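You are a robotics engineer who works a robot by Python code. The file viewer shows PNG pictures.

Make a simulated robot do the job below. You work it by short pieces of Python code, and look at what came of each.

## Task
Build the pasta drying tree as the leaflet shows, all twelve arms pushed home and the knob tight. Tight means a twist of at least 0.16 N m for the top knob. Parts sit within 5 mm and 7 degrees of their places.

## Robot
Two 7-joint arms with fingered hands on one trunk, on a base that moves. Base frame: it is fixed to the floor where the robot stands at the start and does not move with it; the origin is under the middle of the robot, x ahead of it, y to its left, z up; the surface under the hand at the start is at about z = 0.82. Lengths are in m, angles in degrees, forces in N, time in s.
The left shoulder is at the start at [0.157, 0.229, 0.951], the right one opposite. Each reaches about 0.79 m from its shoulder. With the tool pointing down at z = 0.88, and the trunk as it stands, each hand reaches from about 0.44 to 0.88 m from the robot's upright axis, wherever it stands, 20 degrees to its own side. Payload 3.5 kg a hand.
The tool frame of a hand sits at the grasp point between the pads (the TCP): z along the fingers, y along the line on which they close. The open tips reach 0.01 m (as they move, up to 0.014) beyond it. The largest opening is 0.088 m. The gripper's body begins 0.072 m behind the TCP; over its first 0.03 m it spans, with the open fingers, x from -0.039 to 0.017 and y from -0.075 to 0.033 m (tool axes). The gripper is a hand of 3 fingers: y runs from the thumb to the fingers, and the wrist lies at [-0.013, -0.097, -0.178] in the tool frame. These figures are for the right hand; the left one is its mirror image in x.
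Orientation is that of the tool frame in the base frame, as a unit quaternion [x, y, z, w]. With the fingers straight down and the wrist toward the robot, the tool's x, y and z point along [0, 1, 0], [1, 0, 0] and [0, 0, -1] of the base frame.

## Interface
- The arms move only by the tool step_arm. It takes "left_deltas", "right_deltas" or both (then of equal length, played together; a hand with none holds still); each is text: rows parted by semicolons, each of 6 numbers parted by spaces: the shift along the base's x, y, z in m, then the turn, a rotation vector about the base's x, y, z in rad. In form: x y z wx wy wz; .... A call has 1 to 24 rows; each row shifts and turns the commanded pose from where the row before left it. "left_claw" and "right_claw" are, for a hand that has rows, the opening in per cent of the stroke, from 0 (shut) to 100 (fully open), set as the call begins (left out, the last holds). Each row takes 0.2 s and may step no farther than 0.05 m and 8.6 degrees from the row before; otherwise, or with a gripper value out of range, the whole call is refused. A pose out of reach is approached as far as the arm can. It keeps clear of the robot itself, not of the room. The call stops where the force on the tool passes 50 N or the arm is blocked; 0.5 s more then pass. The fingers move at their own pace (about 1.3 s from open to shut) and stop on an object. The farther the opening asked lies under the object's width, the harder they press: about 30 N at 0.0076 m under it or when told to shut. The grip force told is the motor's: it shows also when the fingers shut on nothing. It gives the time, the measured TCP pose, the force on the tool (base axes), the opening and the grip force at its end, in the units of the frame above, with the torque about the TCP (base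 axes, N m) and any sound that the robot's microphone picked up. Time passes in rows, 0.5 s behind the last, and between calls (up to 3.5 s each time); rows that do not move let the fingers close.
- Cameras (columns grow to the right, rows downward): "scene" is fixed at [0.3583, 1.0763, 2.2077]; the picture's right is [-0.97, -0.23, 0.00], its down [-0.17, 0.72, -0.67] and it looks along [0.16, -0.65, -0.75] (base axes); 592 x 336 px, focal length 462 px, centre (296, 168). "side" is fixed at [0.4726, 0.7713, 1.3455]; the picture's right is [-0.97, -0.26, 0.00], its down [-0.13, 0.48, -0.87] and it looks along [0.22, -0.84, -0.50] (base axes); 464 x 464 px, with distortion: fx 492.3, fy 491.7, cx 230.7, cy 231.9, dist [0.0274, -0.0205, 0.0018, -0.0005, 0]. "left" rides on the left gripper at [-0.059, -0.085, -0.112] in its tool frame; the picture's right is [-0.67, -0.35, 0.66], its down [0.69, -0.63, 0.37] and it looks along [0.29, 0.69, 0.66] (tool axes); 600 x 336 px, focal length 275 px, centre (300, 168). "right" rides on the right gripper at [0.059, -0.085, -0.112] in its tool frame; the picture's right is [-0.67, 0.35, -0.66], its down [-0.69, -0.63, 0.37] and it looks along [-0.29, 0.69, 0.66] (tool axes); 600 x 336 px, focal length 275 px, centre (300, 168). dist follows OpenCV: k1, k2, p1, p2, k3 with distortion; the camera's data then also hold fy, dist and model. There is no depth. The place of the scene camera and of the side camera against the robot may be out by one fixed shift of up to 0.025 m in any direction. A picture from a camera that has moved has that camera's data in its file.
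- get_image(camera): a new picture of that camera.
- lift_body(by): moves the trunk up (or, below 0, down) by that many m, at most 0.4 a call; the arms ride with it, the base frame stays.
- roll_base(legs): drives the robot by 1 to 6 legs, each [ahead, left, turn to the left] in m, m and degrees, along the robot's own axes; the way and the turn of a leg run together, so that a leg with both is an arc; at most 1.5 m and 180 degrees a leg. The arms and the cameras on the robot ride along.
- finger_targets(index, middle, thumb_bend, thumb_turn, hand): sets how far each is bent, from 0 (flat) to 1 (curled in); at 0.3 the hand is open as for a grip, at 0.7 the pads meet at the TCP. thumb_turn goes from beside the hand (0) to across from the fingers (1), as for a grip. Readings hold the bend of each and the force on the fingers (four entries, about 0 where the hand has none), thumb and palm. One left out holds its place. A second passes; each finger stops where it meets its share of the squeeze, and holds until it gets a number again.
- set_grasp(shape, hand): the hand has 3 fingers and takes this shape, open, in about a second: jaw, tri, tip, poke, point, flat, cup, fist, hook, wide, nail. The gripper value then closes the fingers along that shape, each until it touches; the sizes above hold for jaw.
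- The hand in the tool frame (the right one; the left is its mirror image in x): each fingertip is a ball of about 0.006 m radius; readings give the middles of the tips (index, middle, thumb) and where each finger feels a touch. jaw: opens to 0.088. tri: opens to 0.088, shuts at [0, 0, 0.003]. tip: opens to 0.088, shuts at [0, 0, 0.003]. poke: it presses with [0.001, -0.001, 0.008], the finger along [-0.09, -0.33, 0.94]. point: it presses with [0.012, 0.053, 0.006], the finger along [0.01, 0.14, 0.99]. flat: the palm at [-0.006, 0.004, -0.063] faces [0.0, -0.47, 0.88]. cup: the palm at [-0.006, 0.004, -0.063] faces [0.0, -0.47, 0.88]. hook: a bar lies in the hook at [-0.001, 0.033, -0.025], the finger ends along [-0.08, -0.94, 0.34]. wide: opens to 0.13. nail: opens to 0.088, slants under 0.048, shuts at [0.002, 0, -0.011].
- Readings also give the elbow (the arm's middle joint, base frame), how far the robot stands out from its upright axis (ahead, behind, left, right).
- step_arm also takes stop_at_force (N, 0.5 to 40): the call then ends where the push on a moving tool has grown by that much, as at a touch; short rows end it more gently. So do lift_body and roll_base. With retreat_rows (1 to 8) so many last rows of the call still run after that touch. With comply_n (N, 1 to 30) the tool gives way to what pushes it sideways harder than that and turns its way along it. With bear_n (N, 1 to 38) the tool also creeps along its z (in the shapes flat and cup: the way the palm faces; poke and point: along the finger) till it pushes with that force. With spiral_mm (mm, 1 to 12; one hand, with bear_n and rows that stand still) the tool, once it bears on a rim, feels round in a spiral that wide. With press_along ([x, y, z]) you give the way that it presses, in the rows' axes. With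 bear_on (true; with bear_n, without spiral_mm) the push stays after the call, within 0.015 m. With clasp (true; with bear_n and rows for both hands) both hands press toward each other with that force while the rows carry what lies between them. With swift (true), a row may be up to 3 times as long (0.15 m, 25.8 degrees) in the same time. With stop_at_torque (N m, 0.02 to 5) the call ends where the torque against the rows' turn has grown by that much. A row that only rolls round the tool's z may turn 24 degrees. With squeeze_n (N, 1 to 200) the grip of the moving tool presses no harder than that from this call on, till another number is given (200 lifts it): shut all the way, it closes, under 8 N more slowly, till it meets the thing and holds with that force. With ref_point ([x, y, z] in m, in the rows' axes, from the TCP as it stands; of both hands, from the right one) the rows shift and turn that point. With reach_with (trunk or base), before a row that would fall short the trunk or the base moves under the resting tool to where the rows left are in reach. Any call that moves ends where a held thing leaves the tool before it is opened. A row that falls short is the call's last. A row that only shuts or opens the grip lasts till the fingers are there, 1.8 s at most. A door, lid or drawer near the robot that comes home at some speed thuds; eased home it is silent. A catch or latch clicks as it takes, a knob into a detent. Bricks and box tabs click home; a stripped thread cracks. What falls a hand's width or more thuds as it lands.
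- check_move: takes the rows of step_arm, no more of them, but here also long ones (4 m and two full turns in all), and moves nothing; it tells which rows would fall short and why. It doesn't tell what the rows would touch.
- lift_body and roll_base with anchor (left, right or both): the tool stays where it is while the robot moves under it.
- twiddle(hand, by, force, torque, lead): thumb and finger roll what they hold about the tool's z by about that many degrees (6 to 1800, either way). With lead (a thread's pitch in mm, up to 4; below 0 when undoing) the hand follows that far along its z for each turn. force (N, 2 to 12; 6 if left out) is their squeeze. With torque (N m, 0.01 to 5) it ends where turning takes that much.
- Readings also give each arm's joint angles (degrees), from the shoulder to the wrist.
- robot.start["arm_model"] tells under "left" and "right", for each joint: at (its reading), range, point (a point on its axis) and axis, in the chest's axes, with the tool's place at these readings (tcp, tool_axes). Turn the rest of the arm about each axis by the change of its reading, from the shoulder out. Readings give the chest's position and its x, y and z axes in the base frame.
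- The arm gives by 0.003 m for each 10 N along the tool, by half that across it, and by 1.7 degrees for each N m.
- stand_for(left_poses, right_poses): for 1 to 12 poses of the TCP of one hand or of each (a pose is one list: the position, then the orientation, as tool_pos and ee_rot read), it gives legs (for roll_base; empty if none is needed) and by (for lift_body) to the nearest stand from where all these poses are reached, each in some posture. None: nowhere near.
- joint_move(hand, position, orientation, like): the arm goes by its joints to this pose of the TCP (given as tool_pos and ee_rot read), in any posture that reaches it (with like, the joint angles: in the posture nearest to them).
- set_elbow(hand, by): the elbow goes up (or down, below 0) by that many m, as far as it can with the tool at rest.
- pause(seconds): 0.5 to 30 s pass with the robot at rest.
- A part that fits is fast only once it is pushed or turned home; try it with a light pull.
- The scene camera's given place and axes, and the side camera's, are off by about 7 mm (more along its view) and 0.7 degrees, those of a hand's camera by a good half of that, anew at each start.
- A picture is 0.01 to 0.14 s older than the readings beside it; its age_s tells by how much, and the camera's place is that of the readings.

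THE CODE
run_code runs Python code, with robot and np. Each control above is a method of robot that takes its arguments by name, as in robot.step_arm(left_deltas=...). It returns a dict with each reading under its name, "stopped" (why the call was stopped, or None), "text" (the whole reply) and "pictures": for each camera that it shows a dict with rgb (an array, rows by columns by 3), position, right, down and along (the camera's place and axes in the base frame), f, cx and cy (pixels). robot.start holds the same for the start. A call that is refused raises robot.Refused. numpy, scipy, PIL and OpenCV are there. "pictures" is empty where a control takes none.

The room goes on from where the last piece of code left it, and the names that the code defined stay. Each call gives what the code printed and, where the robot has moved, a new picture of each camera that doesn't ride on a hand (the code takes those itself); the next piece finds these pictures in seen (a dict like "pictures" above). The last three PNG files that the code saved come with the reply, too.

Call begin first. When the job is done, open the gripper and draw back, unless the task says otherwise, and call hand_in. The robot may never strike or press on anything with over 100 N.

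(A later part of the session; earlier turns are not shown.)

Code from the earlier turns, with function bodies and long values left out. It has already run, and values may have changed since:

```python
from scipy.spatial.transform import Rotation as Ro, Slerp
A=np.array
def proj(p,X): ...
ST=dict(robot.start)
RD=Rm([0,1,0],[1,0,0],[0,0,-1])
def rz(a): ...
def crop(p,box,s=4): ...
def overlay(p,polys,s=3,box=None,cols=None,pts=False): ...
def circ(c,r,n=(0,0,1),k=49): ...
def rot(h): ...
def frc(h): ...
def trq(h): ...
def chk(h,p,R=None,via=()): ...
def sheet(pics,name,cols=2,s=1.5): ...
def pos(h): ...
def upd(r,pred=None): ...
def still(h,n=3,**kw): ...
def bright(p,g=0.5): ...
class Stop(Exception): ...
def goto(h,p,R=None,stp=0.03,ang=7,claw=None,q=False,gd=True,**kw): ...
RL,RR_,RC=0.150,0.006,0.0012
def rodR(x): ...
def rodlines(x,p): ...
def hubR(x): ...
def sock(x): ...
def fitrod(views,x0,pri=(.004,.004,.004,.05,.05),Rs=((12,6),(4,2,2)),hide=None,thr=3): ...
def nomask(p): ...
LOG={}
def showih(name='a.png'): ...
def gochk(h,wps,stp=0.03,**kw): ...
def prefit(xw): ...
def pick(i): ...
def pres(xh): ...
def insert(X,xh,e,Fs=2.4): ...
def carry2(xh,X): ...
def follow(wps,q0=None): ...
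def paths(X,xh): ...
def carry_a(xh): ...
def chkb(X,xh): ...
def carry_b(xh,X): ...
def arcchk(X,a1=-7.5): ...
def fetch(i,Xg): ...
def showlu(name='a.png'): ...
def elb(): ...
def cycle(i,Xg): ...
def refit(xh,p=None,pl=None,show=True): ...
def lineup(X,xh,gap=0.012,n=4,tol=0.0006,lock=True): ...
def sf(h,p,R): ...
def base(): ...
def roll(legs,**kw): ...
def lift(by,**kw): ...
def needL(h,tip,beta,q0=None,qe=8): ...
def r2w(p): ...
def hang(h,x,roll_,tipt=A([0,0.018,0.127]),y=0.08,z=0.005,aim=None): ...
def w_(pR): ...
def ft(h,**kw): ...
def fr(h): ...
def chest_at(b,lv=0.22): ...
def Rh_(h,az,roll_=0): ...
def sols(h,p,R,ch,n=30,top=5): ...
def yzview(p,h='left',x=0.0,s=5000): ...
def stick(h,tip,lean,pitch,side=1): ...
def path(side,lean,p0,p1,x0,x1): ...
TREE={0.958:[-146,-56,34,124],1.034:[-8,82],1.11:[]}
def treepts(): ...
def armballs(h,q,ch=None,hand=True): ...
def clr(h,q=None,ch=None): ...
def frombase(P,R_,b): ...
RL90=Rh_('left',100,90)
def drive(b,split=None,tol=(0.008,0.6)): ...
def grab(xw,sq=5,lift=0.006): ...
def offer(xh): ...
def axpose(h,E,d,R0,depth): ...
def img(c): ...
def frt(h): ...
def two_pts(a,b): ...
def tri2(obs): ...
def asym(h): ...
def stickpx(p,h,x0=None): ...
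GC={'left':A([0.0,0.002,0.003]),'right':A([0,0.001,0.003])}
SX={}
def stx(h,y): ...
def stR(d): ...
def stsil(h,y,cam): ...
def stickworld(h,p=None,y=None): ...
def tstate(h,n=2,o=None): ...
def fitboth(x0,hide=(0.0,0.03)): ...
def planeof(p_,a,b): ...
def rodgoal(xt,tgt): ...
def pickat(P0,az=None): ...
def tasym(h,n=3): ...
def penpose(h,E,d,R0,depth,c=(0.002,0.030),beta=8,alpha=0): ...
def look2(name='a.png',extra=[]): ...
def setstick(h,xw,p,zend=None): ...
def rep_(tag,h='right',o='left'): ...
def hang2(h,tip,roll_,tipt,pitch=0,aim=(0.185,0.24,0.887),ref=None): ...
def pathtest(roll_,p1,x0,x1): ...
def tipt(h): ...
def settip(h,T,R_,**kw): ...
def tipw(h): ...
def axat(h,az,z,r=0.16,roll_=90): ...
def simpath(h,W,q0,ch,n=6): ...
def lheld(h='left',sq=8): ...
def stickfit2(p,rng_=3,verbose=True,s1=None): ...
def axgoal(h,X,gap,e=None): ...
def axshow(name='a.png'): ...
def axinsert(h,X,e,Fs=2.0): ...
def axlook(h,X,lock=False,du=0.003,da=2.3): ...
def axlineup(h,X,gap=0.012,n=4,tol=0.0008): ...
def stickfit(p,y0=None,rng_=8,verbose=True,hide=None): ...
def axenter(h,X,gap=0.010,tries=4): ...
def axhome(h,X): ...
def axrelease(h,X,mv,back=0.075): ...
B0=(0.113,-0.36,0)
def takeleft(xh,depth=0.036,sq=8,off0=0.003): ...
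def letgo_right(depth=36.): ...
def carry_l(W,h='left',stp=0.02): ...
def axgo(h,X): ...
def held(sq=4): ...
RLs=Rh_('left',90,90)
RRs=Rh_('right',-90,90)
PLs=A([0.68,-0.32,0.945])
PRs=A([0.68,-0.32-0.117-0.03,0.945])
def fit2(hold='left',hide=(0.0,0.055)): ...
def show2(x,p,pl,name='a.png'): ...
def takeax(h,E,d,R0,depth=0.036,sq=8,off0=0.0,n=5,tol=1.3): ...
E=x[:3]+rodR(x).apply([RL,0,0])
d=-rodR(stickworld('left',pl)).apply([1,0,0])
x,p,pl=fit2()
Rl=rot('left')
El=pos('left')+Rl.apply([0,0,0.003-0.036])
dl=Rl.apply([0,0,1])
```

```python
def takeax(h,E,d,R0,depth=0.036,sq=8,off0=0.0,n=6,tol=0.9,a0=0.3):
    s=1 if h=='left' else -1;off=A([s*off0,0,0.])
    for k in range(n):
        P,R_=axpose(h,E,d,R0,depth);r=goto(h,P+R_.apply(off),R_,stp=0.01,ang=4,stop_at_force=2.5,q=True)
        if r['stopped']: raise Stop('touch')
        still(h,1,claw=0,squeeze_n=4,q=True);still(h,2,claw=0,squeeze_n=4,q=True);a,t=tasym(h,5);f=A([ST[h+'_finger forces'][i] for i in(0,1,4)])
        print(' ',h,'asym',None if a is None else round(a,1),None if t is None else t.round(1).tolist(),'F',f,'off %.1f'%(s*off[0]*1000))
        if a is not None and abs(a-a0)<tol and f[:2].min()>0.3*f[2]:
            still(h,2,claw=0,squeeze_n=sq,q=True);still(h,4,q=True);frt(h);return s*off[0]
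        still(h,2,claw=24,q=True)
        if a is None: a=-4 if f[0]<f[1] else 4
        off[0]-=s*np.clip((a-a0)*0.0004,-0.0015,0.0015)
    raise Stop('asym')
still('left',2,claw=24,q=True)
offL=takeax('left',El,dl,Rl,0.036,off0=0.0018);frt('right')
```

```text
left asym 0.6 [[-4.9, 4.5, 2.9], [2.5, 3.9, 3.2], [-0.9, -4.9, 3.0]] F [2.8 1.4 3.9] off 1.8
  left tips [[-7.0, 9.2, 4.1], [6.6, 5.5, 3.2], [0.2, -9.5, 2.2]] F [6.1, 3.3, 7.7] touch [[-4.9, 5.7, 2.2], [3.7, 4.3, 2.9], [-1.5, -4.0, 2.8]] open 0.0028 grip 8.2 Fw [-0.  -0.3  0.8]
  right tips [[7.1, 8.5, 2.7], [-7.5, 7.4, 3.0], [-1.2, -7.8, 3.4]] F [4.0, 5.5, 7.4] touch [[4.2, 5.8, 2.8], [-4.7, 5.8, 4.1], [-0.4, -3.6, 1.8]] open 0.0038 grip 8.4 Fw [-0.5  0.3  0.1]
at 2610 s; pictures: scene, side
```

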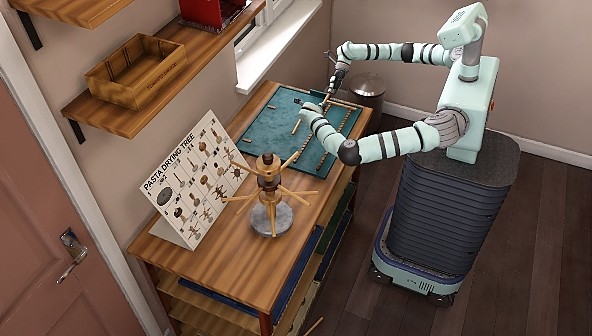

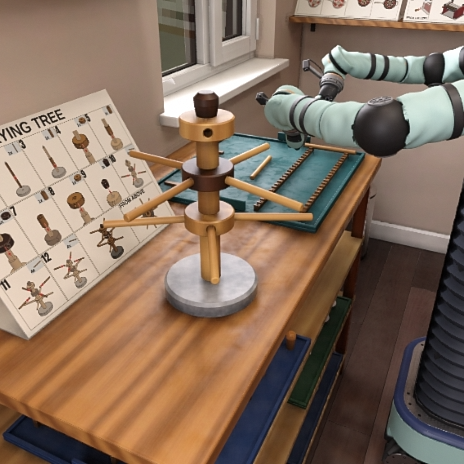

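```python
Pr0,Rr0=pos('right'),rot('right');Gr=Pr0+Rr0.apply([0,0.002,0.003])
def tiltto(ax,th):
    R_=Rr0*Ro.from_rotvec(np.radians(th)*A(ax,float));goto('right',Gr-R_.apply([0,0.002,0.003]),R_,stp=0.004,ang=2.5,q=True)
    upd(robot.pause(seconds=2.0));T=rot('right').inv().apply(trq('right'));F=rot('right').inv().apply(frc('right'))
    t=ST['right_touch']
    print('th %3d'%th,'T',T.round(3),'F',F.round(2),'Fl',rot('right').inv().apply(frc('left')).round(2),'ff',[ST['right_finger forces'][k] for k in(0,1,4)],'touch',[None if a is None else (A(a)*1000).round(0).tolist() for a in t],'left',[ST['left_finger forces'][k] for k in(0,1,4)])
for th in(0,5,10,14,10,5,0): tiltto([0,1,0],th)
```

```text
th   0 T [ 0.015 -0.001  0.033] F [-0.   -0.72  0.58] Fl [-0.22 -0.96 -1.09] ff [3.9, 5.8, 7.7] touch [[4.0, 4.0, 3.0], [-5.0, 6.0, 4.0], [-1.0, -4.0, 1.0]] left [6.1, 3.3, 7.4]
th   5 T [-0.027 -0.019 -0.018] F [-0.74  0.16  1.26] Fl [ 0.45 -0.75 -1.36] ff [4.6, 7.6, 7.5] touch [[4.0, 6.0, 2.0], [-4.0, 6.0, 7.0], [-0.0, -4.0, 2.0]] left [5.5, 2.9, 7.3]
th  10 T [-0.043 -0.039 -0.028] F [-0.8   0.49  0.15] Fl [ 0.54 -0.05 -1.19] ff [5.1, 6.1, 5.8] touch [[5.0, 6.0, 3.0], [-4.0, 6.0, 8.0], [-0.0, -3.0, 3.0]] left [6.1, 2.2, 6.8]
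th  14 T [-0.022 -0.05  -0.   ] F [-0.93  0.38  0.37] Fl [ 0.65 -0.77 -0.73] ff [5.2, 6.4, 6.1] touch [[5.0, 6.0, 3.0], [-4.0, 6.0, 9.0], [0.0, -6.0, 3.0]] left [6.2, 2.0, 6.9]
th  10 T [-0.082 -0.03  -0.009] F [-0.19 -0.45 -1.26] Fl [-0.76 -0.16  1.53] ff [6.5, 5.3, 7.8] touch [[6.0, 6.0, 4.0], [-4.0, 5.0, 8.0], [1.0, -4.0, 2.0]] left [7.0, 1.7, 8.1]
th   5 T [-0.056 -0.021  0.015] F [-0.53 -0.19 -0.36] Fl [ 0.11 -0.53  0.74] ff [6.5, 3.4, 7.5] touch [[5.0, 6.0, 3.0], [-4.0, 5.0, 6.0], [1.0, -6.0, 2.0]] left [6.5, 2.1, 7.4]
th   0 T [-0.01   0.01  -0.001] F [ 0.87 -0.73  0.83] Fl [-0.13  0.91 -0.4 ] ff [6.6, 2.8, 7.4] touch [[6.0, 6.0, 4.0], [-4.0, 4.0, 4.0], [1.0, -6.0, 2.0]] left [6.4, 2.1, 7.2]
at 2629 s; pictures: scene, side
```

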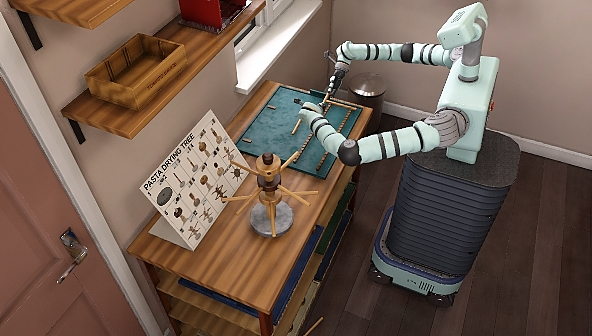

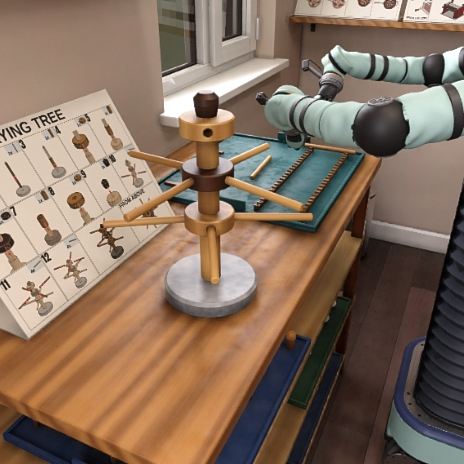

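```python
still('right',2,claw=36,q=True);goto('right',pos('right')-rot('right').apply([0,0,0.07]),stp=0.014,q=True,stop_at_force=3);frt('left')
GC['left']=A([-0.001,0.002,0.003]);SX['left']=A([0,-2,37.5])
stickfit(img('left'),rng_=7)
x,p,pl=fit2();show2(x,p,pl);g0,s0=GC['left'].copy(),SX['left'].copy();setstick('left',x,pl);GC['left'],SX['left']=g0,s0;print(g0,s0,tipt('left'))
for k in range(2): still('left',5,q=True);frt('left')
```

```text
left tips [[-7.0, 7.9, 4.0], [7.2, 6.7, 3.1], [0.0, -8.9, 1.9]] F [6.4, 2.3, 6.8] touch [[-4.7, 5.3, 3.9], [4.6, 4.2, 3.4], [-1.0, -3.8, 3.2]] open 0.0038 grip 7.7 Fw [-0.1  0.7  0.6]
  stick left tilt x,y -0.0 -3.7 tip [ -1.1  -5.2 115.3] score 8.2
  stick left grip [-1.   1.8  3. ] tilt,overlap [ 0.1 -4.5 40.4] tip [ -0.8  -6.8 112.2] wrist->tip 0.3043
[-0.001   0.0043  0.003 ] [ 0.2248 -5.0727 37.5   ] [-0.0006 -0.0057  0.1151]
  left tips [[-7.0, 7.9, 4.0], [7.2, 6.7, 3.1], [0.0, -8.9, 1.9]] F [6.3, 2.2, 6.9] touch [[-5.4, 5.0, 3.0], [3.6, 4.3, 3.2], [-0.8, -5.2, 2.9]] open 0.0038 grip 8.2 Fw [-1.1 -0.  -0.2]
  left tips [[-7.0, 7.9, 4.0], [7.2, 6.7, 3.1], [0.0, -8.9, 1.9]] F [6.3, 2.3, 6.9] touch [[-4.2, 4.9, 2.9], [4.4, 3.9, 4.0], [-1.1, -4.9, 3.6]] open 0.0038 grip 8.3 Fw [ 0.6 -0.2 -0.1]
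at 2636 s; pictures: scene, side, a.png
```

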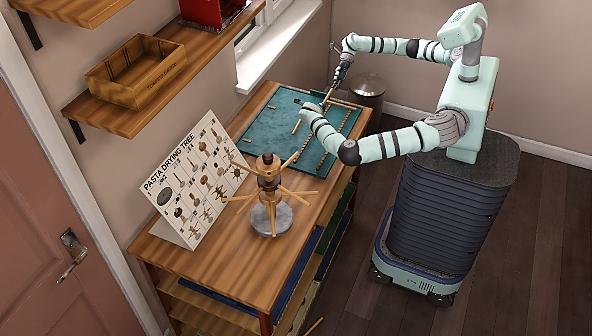

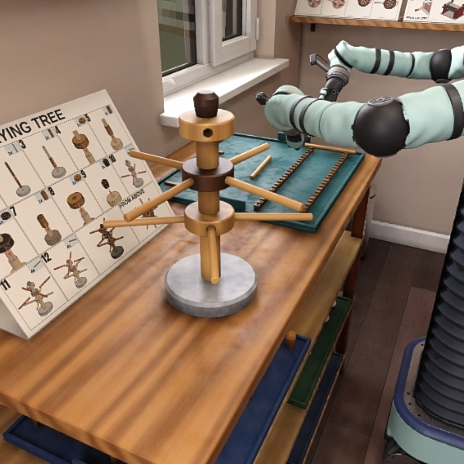

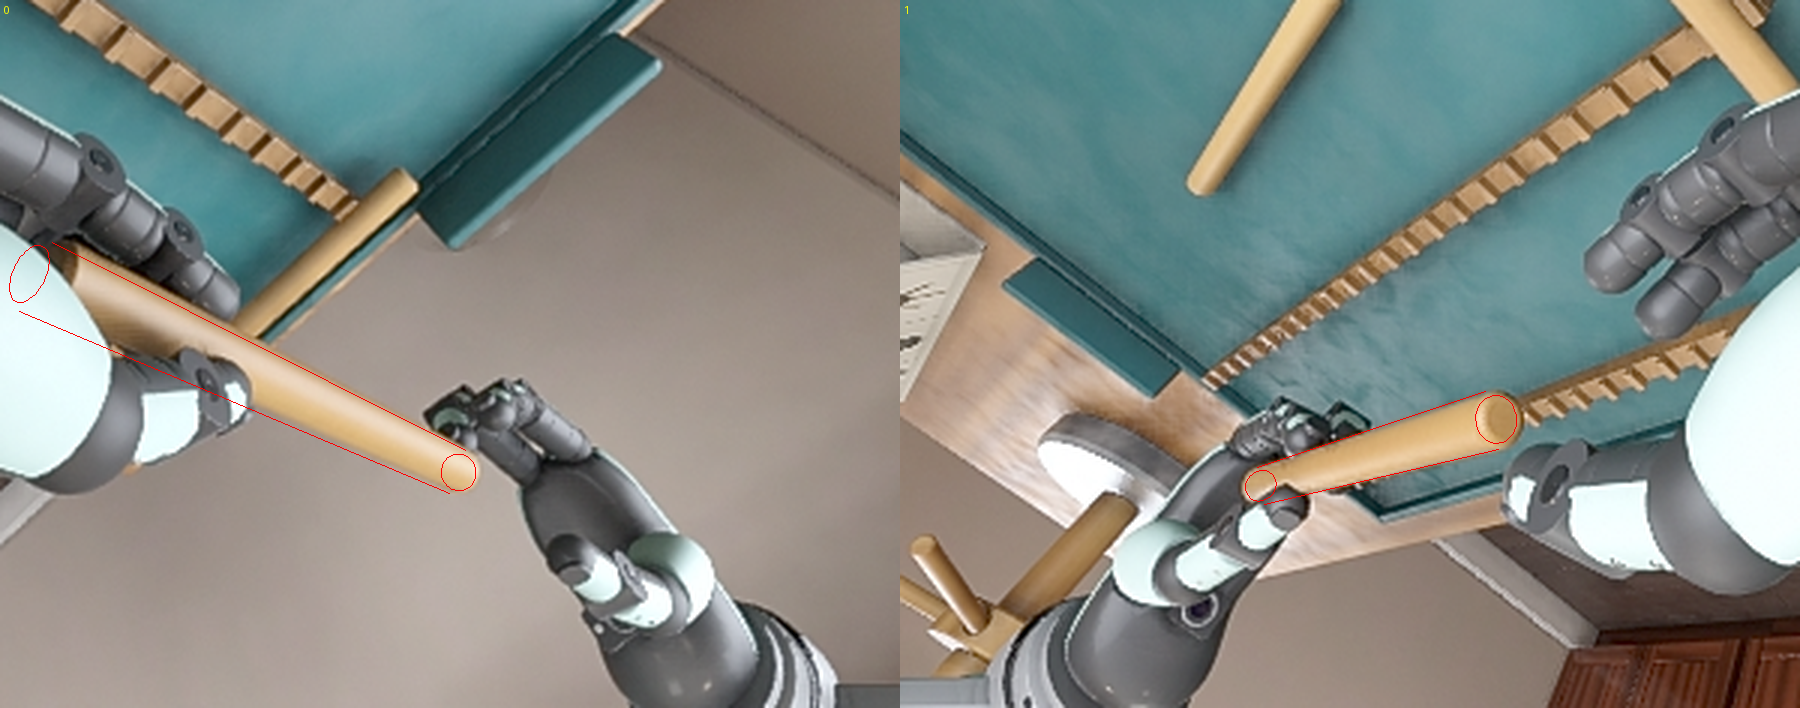

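```python
GC['left']=A([-0.001,0.003,0.003]);SX['left']=A([0,-4.5,37.])
gochk('right',[(A([0.68,-0.58,1.0]),Rh_('right',-110,90)),(A([0.66,-0.66,1.02]),rz(-10)*RD)])
carry_l([(pos('left')+[0.02,0.0,0.07],Rh_('left',100,90))])
drive((0,-0.45,0),tol=(0.015,1))
carry_l([(A([0.66,-0.37,1.03]),Rh_('left',135,90)),(A([0.70,-0.27,1.08]),Rh_('left',180,90)),(A([0.65,-0.2,1.125]),Rh_('left',212,90))])
```

```text
at [ 0.698 -0.32   1.015] tilt [ 0.5 -4. ] q [ 79.  54. -66.  85. -72.  54. -64.] clr (np.float64(0.098), np.float64(0.123))
base [-0.002 -0.451  0.2  ]  []
  at [ 0.659 -0.371  1.03 ] tilt [ 1.1 -3.5] q [  89.   58.  -80.   92. -108.   33.    7.] clr (np.float64(0.25), np.float64(0.138))
  at [ 0.7  -0.27  1.08] tilt [ 1.6 -2.5] q [  97.   56.  -82.   92. -150.   69.   54.] clr (np.float64(0.265), np.float64(0.188))
  at [ 0.65  -0.2    1.125] tilt [ 2.1 -2.1] q [ 115.   57.  -98.   95. -151.   97.   69.] clr (np.float64(0.273), np.float64(0.233))
at 2654 s; pictures: scene, side
```

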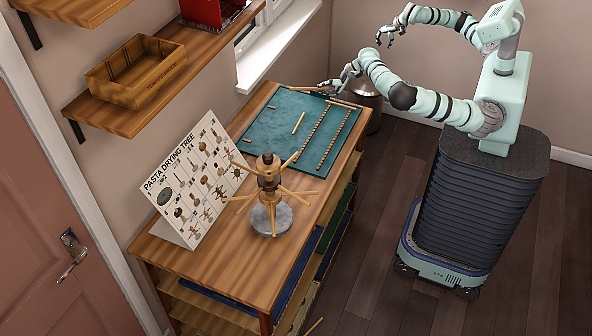

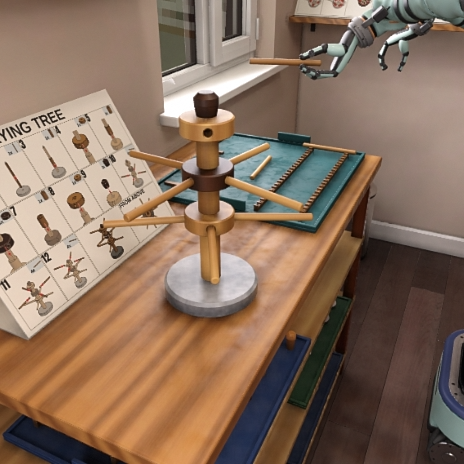

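```python
drive((-0.21,-0.18,0),tol=(0.015,1));stickfit(img('left'),rng_=4);frt('left')
carry_l([axat('left',212,1.1115,0.215)])
X=A([0.656,0.222,1.1105,212,0,0]);X,e,dd,p=axlook('left',X,du=0.006,da=6);axshow()
print(chk('left',*axgoal('left',X,-0.035),via=[axgoal('left',X,0.03)]))
```

```text
base [-0.207 -0.176 -0.2  ]  []
  stick left tilt x,y 1.8 -2.3 tip [  2.5  -1.5 115.9] score 8.7
  left tips [[-7.0, 7.9, 4.0], [7.2, 6.7, 3.1], [0.0, -8.9, 1.9]] F [6.5, 2.4, 6.7] touch [[-6.5, 5.1, 2.6], [3.4, 4.5, 3.0], [-1.4, -5.2, 3.0]] open 0.0037 grip 8.5 Fw [-0.2  0.3 -0.6]
  at [0.475 0.105 1.111] tilt [ 1.8 -2. ] q [ 111.   57.  -97.   87. -150.   90.   66.] clr (np.float64(0.149), np.float64(0.231))
  hub [  0.6545   0.221    1.1103 210.7931] tip (gap,side,up) [58.2  8.6  1.6] angles [-1.1 -2.9] tilt [ 2.  -2.8] gy 4.4
every row is in reach
at 2657 s; pictures: scene, side, a.png
```

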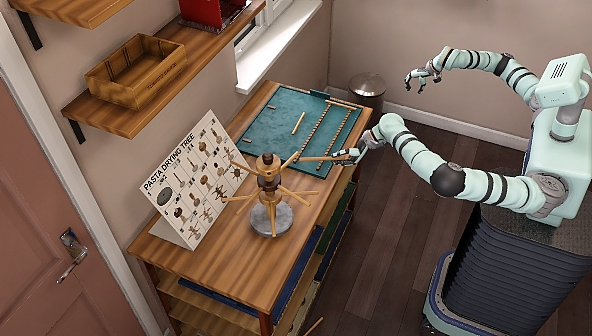

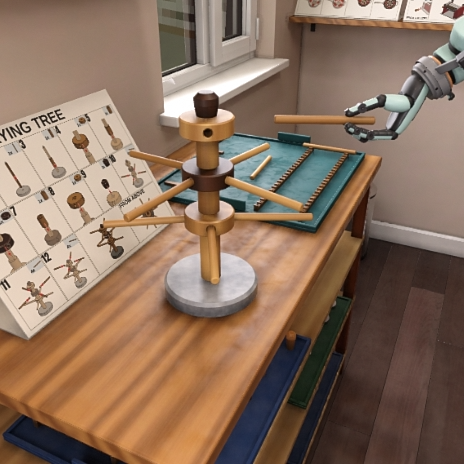

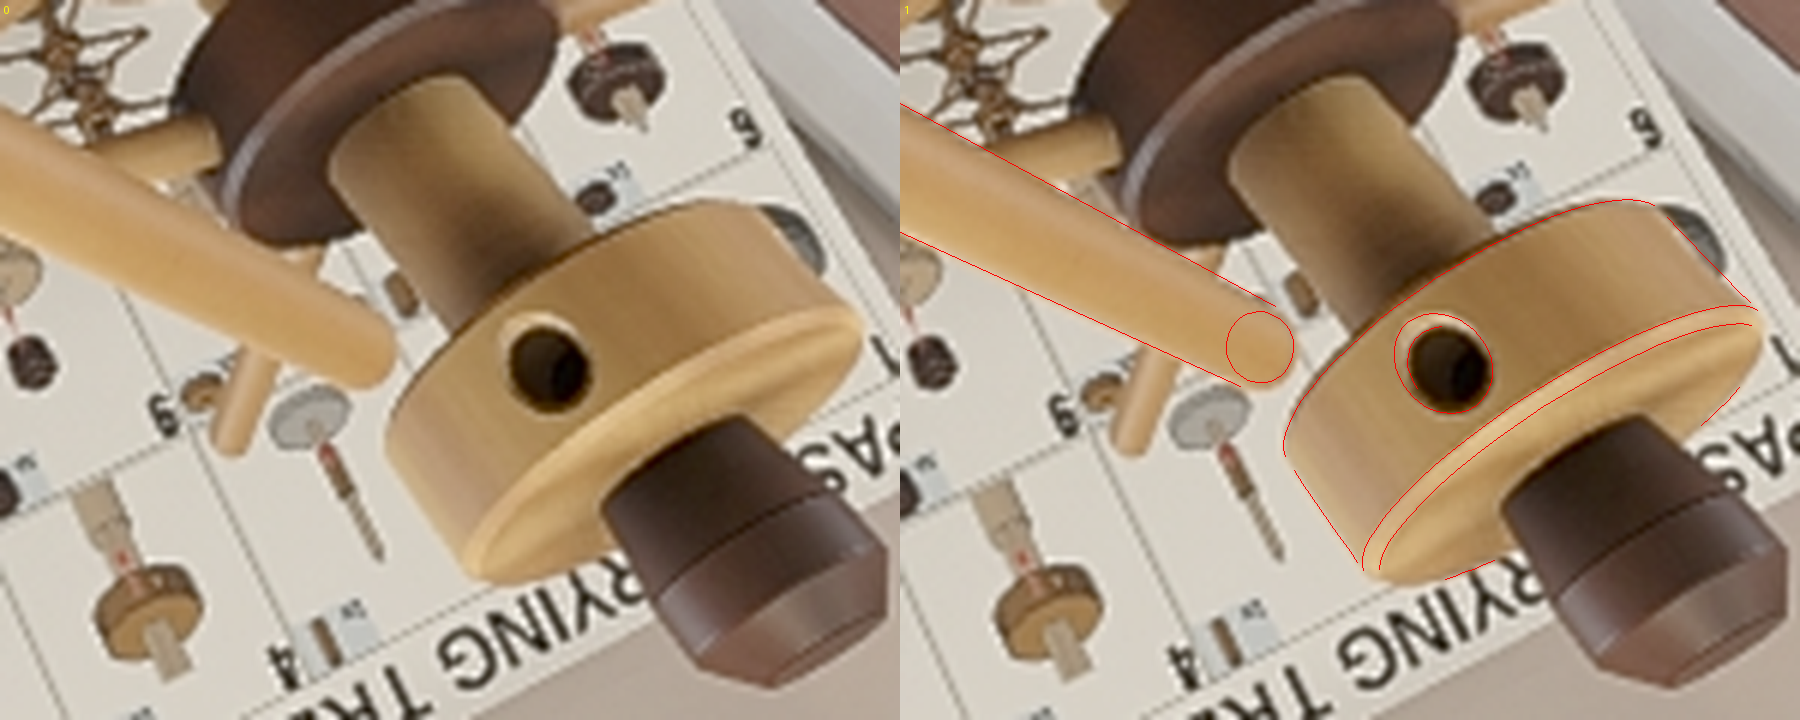

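```python
Rh=hubR(X);a_=Rh.apply([1,0,0]);c=proj(p,[sock(X)])[0].astype(int)
I=[overlay(bright(p,0.45),[circ(sock(X)-a_*D,0.0063,a_)],16,box=(c[0]-14,c[1]-14,c[0]+16,c[1]+14),cols=['red']) for D in(0.018,0.022,0.026)]+[crop(bright(p,0.45),(c[0]-14,c[1]-14,c[0]+16,c[1]+14),16)]
sheet(I,'b.png',cols=4,s=1)
goto('left',*axgoal('left',X,0.045),stp=0.01,ang=3,q=True,stop_at_force=3)
X,e,dd,p=axlook('left',X)
goto('left',*axgoal('left',X,0.010),stp=0.008,ang=3,q=True,stop_at_force=3)
X,e,dd,p=axlook('left',X,lock=True);axshow()
```

```text
hub [  0.6538   0.2221   1.1108 210.637 ] tip (gap,side,up) [44.3  1.2  0.5] angles [ 0.3 -0.5] tilt [ 2. -3.] gy 4.8
  hub [  0.6533   0.2217   1.1109 210.637 ] tip (gap,side,up) [ 9.1 -0.8 -0.4] angles [0.2 0. ] tilt [ 2.1 -3.1] gy 4.7
at 2660 s; pictures: scene, side, b.png, a.png
```

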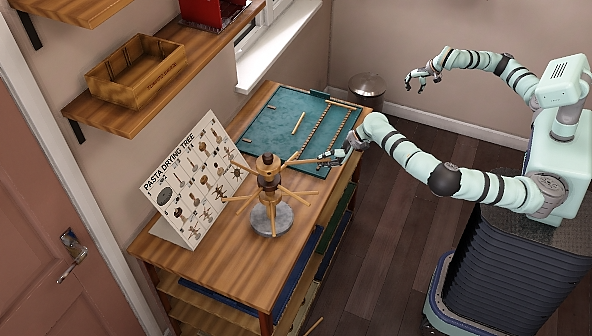

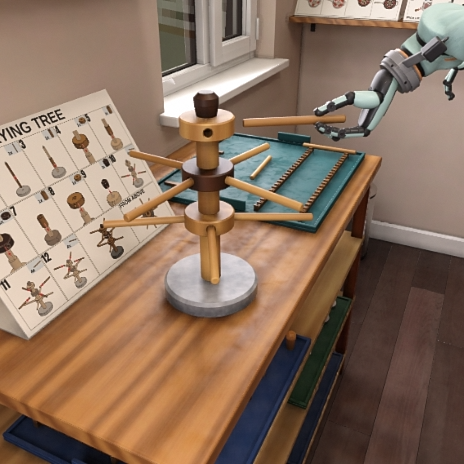

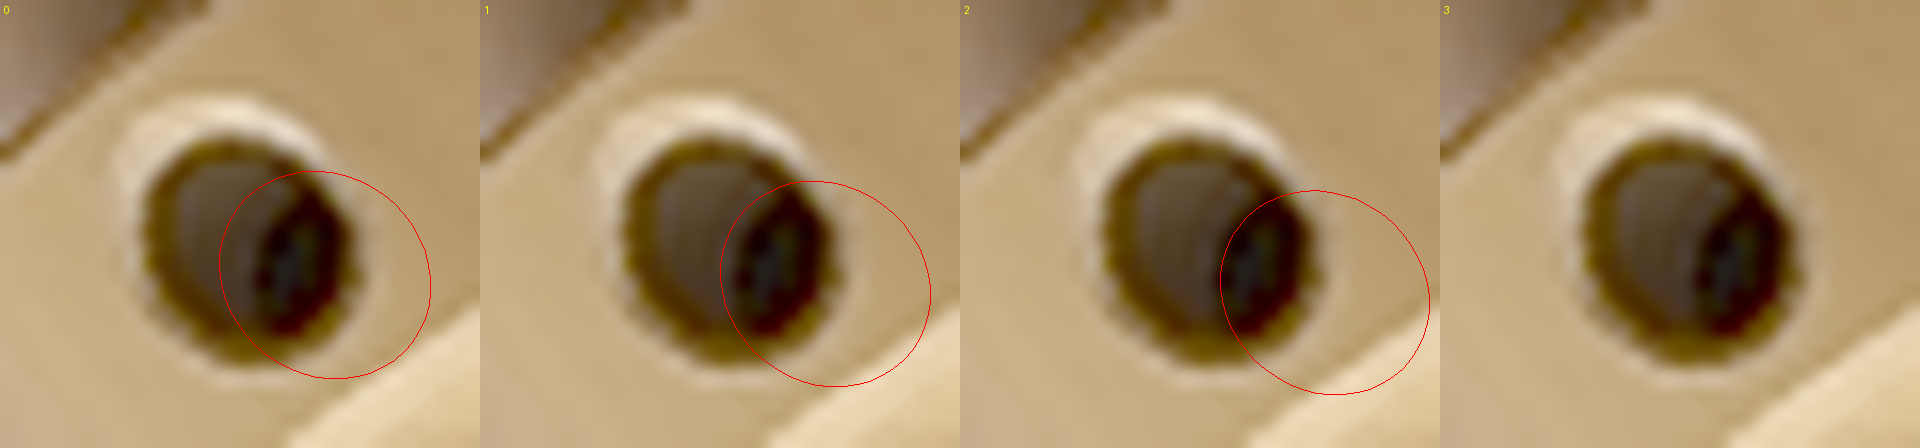

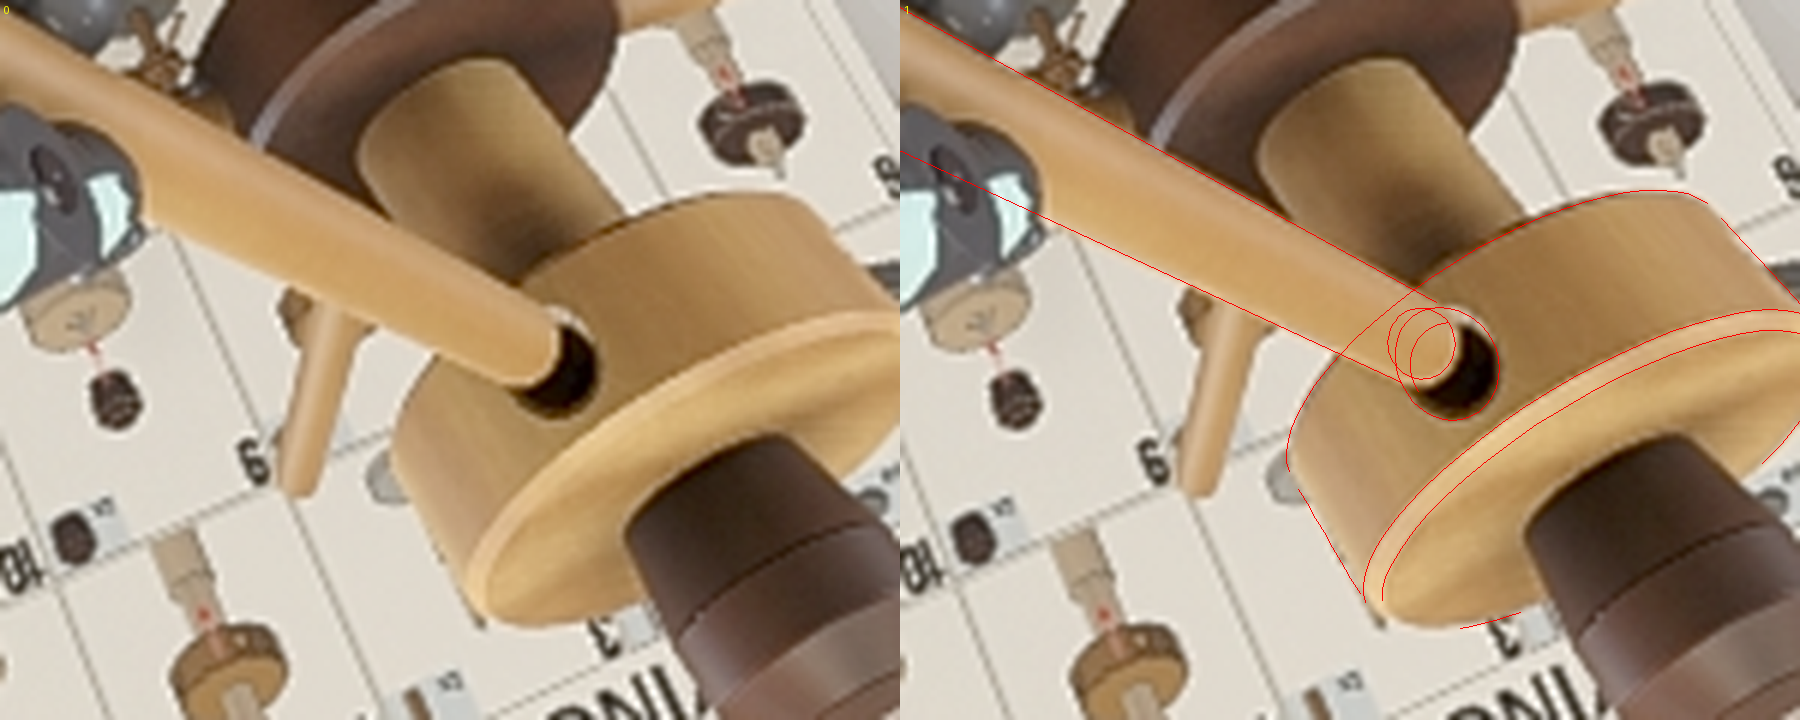

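```python
X,dep,mv=axenter('left',X)
if dep>0.006 and mv<0.002:
    dep,mv=axhome('left',X)
axshow()
LOG['home212']=(pos('left').copy(),rot('left'),mv,X.copy(),base())
```

```text
hub [  0.6532   0.2217   1.111  210.637 ] tip (gap,side,up) [ 9.1 -0.8 -0.4] angles [0.2 0. ] tilt [ 2.1 -3.1] gy 4.7
  entered: hand depth 7.9 hub gave 2.0 F [0.3 0.1 0.4]
at 2662 s; pictures: scene, side, a.png
```

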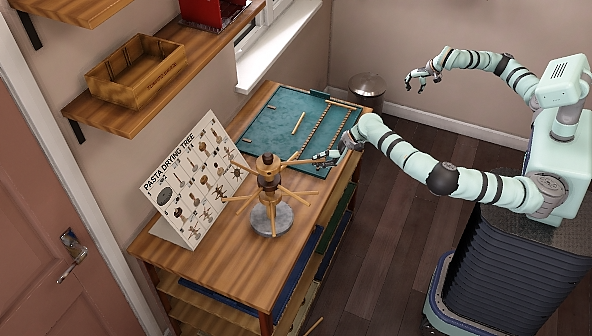

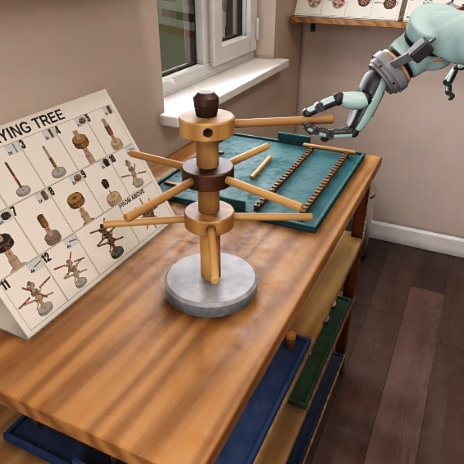

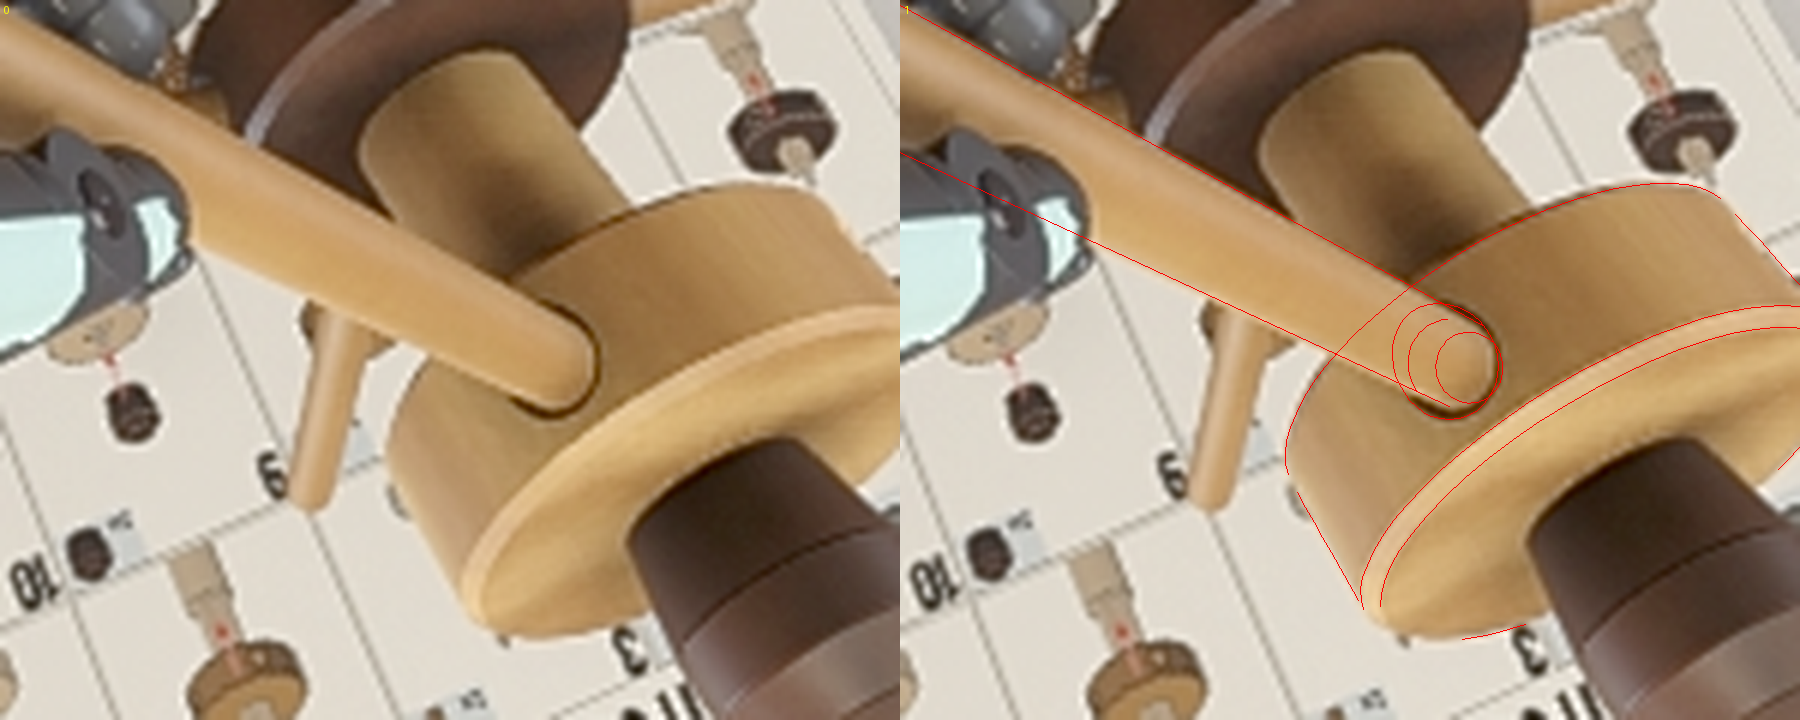

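```python
dep,mv=axhome('left',X);axshow()
LOG['home212']=(pos('left').copy(),rot('left'),mv,X.copy(),base())
```

```text
hand 16.3 hub gave 2.2 net 14.1 Fax -0.3 []
  hand 22.7 hub gave 2.0 net 20.7 Fax 0.8 []
  hand 24.8 hub gave 1.1 net 23.7 Fax -0.2 []
  hand 27.3 hub gave 2.5 net 24.7 Fax 0.4 []
  hand 30.2 hub gave 5.9 net 24.3 Fax 0.3 []
at 2672 s; pictures: scene, side, a.png
```

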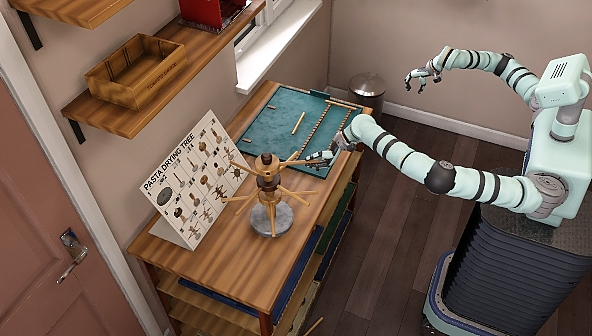

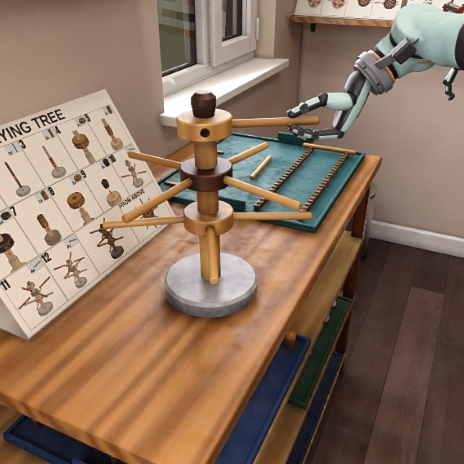

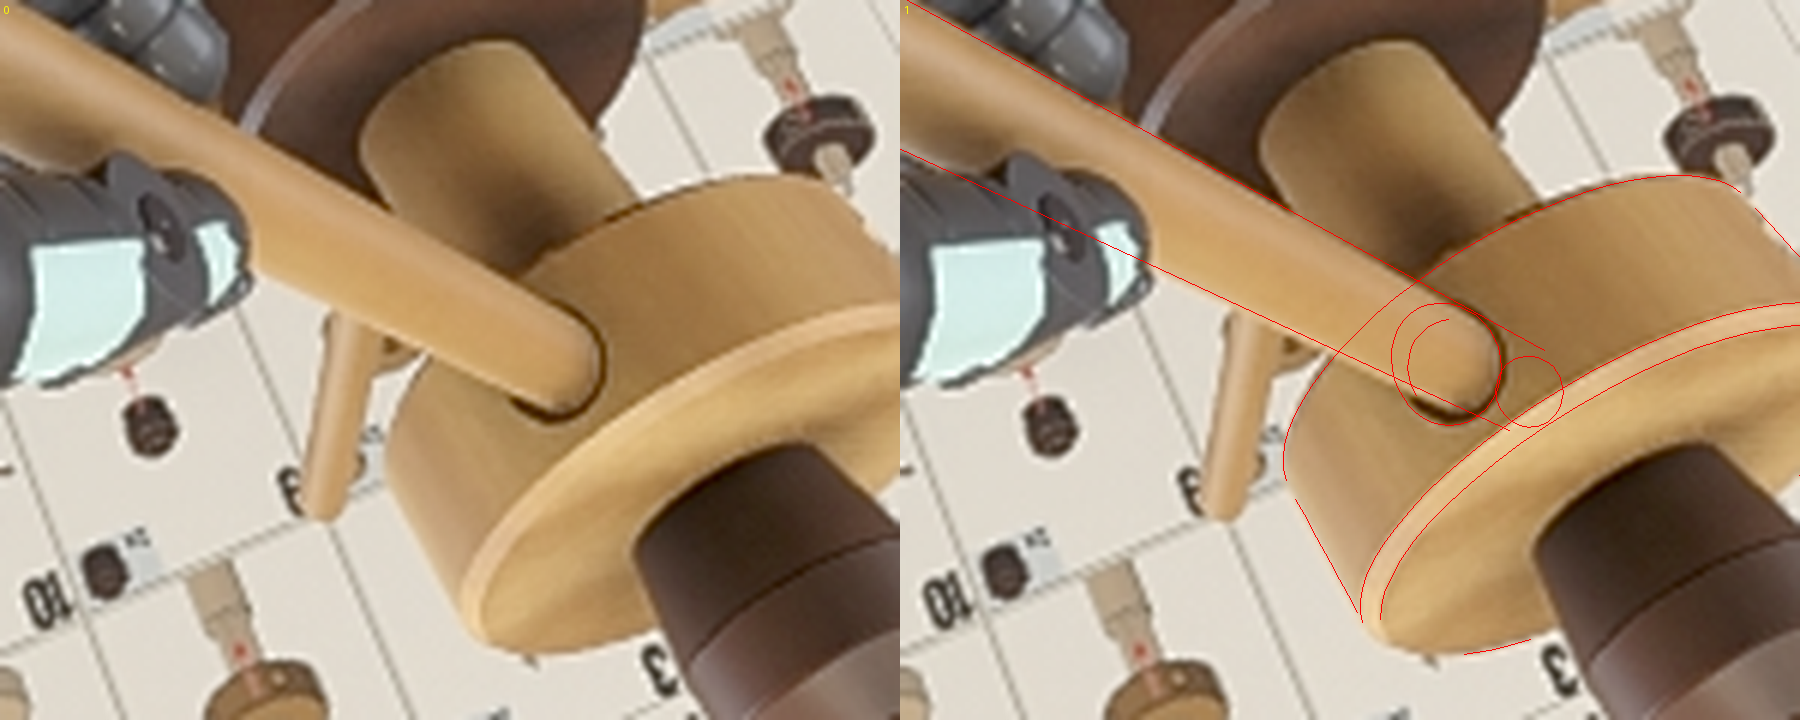

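```python
p,X2,x0=axrelease('left',X,0.0048);TREE[1.11]=[211];XT=X2.copy();print(XT)
still('left',1,claw=24,q=True)
gochk('left',[(pos('left')+[-0.05,-0.03,0.02],rot('left'))])
drive((-0.12,-0.42,0),tol=(0.03,2));print(pos('left'))
gochk('left',[(A([0.58,-0.24,1.08]),Rh_('left',180,90)),(A([0.52,-0.3,1.06]),Rh_('left',135,90)),(A([0.42,-0.23,1.07]),RL90)]);print(A(ST['left_joint angles']).round())
drive(B0);print(pos('left'),pos('right'),clr('left'))
gochk('right',[(A([0.68,-0.5,0.98]),rz(30)*RD)])
xh=pick(11); xh=offer(xh);showih('a.png')
```

```text
[  0.6541   0.2212   1.1116 210.637   -0.0035  -0.0028]
base [-0.124 -0.421  0.   ]  []
[ 0.512  -0.1545  1.1355]
[ 77.  80. -65.  95. -57.  66. -81.]
base [ 0.11  -0.356  0.3  ]  []
[ 0.6502 -0.1647  1.0722] [ 0.6603 -0.6533  1.0214] (np.float64(0.041), np.float64(0.179))
  rod 11 off mm [-0.4 -0.6 -0. ] 0.15 [0.2, 0.08]
  before closing: off mm [-0.2 -0.1  0.6] ends [0.2, 0.73]
  grip: TCP z 0.8476 touch z [3.7 4.2 2.8] yc -0.0 image z 4.9 tip [74.7  0.1  5.2] az,el [ 0.1 -0.2] [1.61, 0.21] [3.1, 2.7, 5.6]
  before closing: off mm [-0.3  0.7  0.8] ends [0.17, 0.79]
  before closing: off mm [-0.1  0.5  0.2] ends [1.74, 0.8]
  grip: TCP z 0.8473 touch z [4.4 3.9 4.2] yc -0.1 image z 4.5 tip [74.8  0.9  5.2] az,el [ 0.7 -0.5] [0.07, 0.15] [2.8, 2.1, 4.9]
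  before closing: off mm [-0.4  1.3  1.1] ends [0.28, 0.31]
  before closing: off mm [-0.6  0.3  0.5] ends [0.28, 0.52]
  grip: TCP z 0.8470 touch z [3.1 4.  3.4] yc -0.2 image z 3.0 tip [73.6 -0.3  2.3] az,el [-0.1  0.6] [1.51, 0.23] [1.9, 3.4, 6.3]
  before closing: off mm [-1.   0.4  0.2] ends [1.44, 0.1]
  grip: TCP z 0.8470 touch z [3.9 2.9 2.6] yc -0.1 image z 3.3 tip [74.   0.2  3.1] az,el [0.2 0.1] [0.3, 0.22] [3.8, 1.7, 6.6]
  grip: TCP z 0.8528 touch z [3.5 2.9 3. ] yc 0.4 image z 3.6 tip [74.3 -0.7  7. ] az,el [-0.8 -2.6] [0.27, 0.16] [3.7, 2.9, 6.5]
  bad after lift
  before closing: off mm [-0.1  0.8 -0.1] ends [0.15, 0.16]
  grip: TCP z 0.8463 touch z [3.4 2.5 2. ] yc -1.1 image z 1.5 tip [74.3 -2.4 -0.1] az,el [-1.   1.2] [0.18, 0.28] [3.1, 1.9, 4.9]
  before closing: off mm [-0.7  0.8 -1.5] ends [1.65, 0.16]
  before closing: off mm [-0.4  0.7 -0.8] ends [0.21, 0.23]
  before closing: off mm [ 0.3  0.6 -0.5] ends [1.45, 0.26]
  grip: TCP z 0.8470 touch z [3.2 3.1 2.7] yc -1.3 image z 2.8 tip [75.9 -2.5  3.2] az,el [-0.9 -0.3] [1.71, 0.19] [4.0, 1.7, 5.5]
  grip: TCP z 0.8537 touch z [5.  4.6 4.3] yc -1.7 image z 8.6 tip [74.5 -6.4  5.9] az,el [-3.6  2. ] [0.27, 2.41] [3.0, 0.2, 3.0]
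  bad after lift
right t=2737 pos [ 0.6492 -0.4664  0.8557] ypr [90.1  0.3 -0.1] F [0.1 0.  4.8] T [ 0.   -0.02 -0.01] open 0.0023 grip 5.1 q [55, 35, -32, 79, 111, -96, -24] STOPPED: stopped in row 2 (right hand): the force on the tool changed by as much as was asked; the commanded pose now lies on the row's line, as far along as the tool got | stops so far: 1
  before closing: off mm [-0.7 -0.1 -0.7] ends [0.88, 0.29]
  before closing: off mm [-0.3 -0.5 -0.7] ends [0.14, 0.09]
  before closing: off mm [-0.1 -0.7 -0.2] ends [0.16, 0.15]
  grip: TCP z 0.8476 touch z [4.4 2.8 3.2] yc -1.0 image z 4.5 tip [74.9 -1.9  4.6] az,el [-0.7 -0.1] [2.01, 0.2] [3.7, 1.6, 4.7]
  before closing: off mm [-0.3 -0.9  0.4] ends [0.39, 0.09]
  grip: TCP z 0.8475 touch z [2.9 2.7 2.1] yc -0.9 image z 3.8 tip [74.9 -0.9  3.2] az,el [0.  0.5] [0.12, 0.19] [1.7, 2.9, 4.4]
  grip: TCP z 0.8539 touch z [3.3 3.  2.4] yc -1.1 image z 4.0 tip [74.7  2.1  0.8] az,el [2.4 2.4] [0.06, 0.2] [1.2, 2.8, 4.1]
in hand: tip [73.8  1.5  6.5] grip yz [-1.   4.4] az,el 1.93 -1.64 ends [0.17, 0.05] scores 35.0 18.1 4.3
at 2756 s; pictures: scene, side, a.png
```

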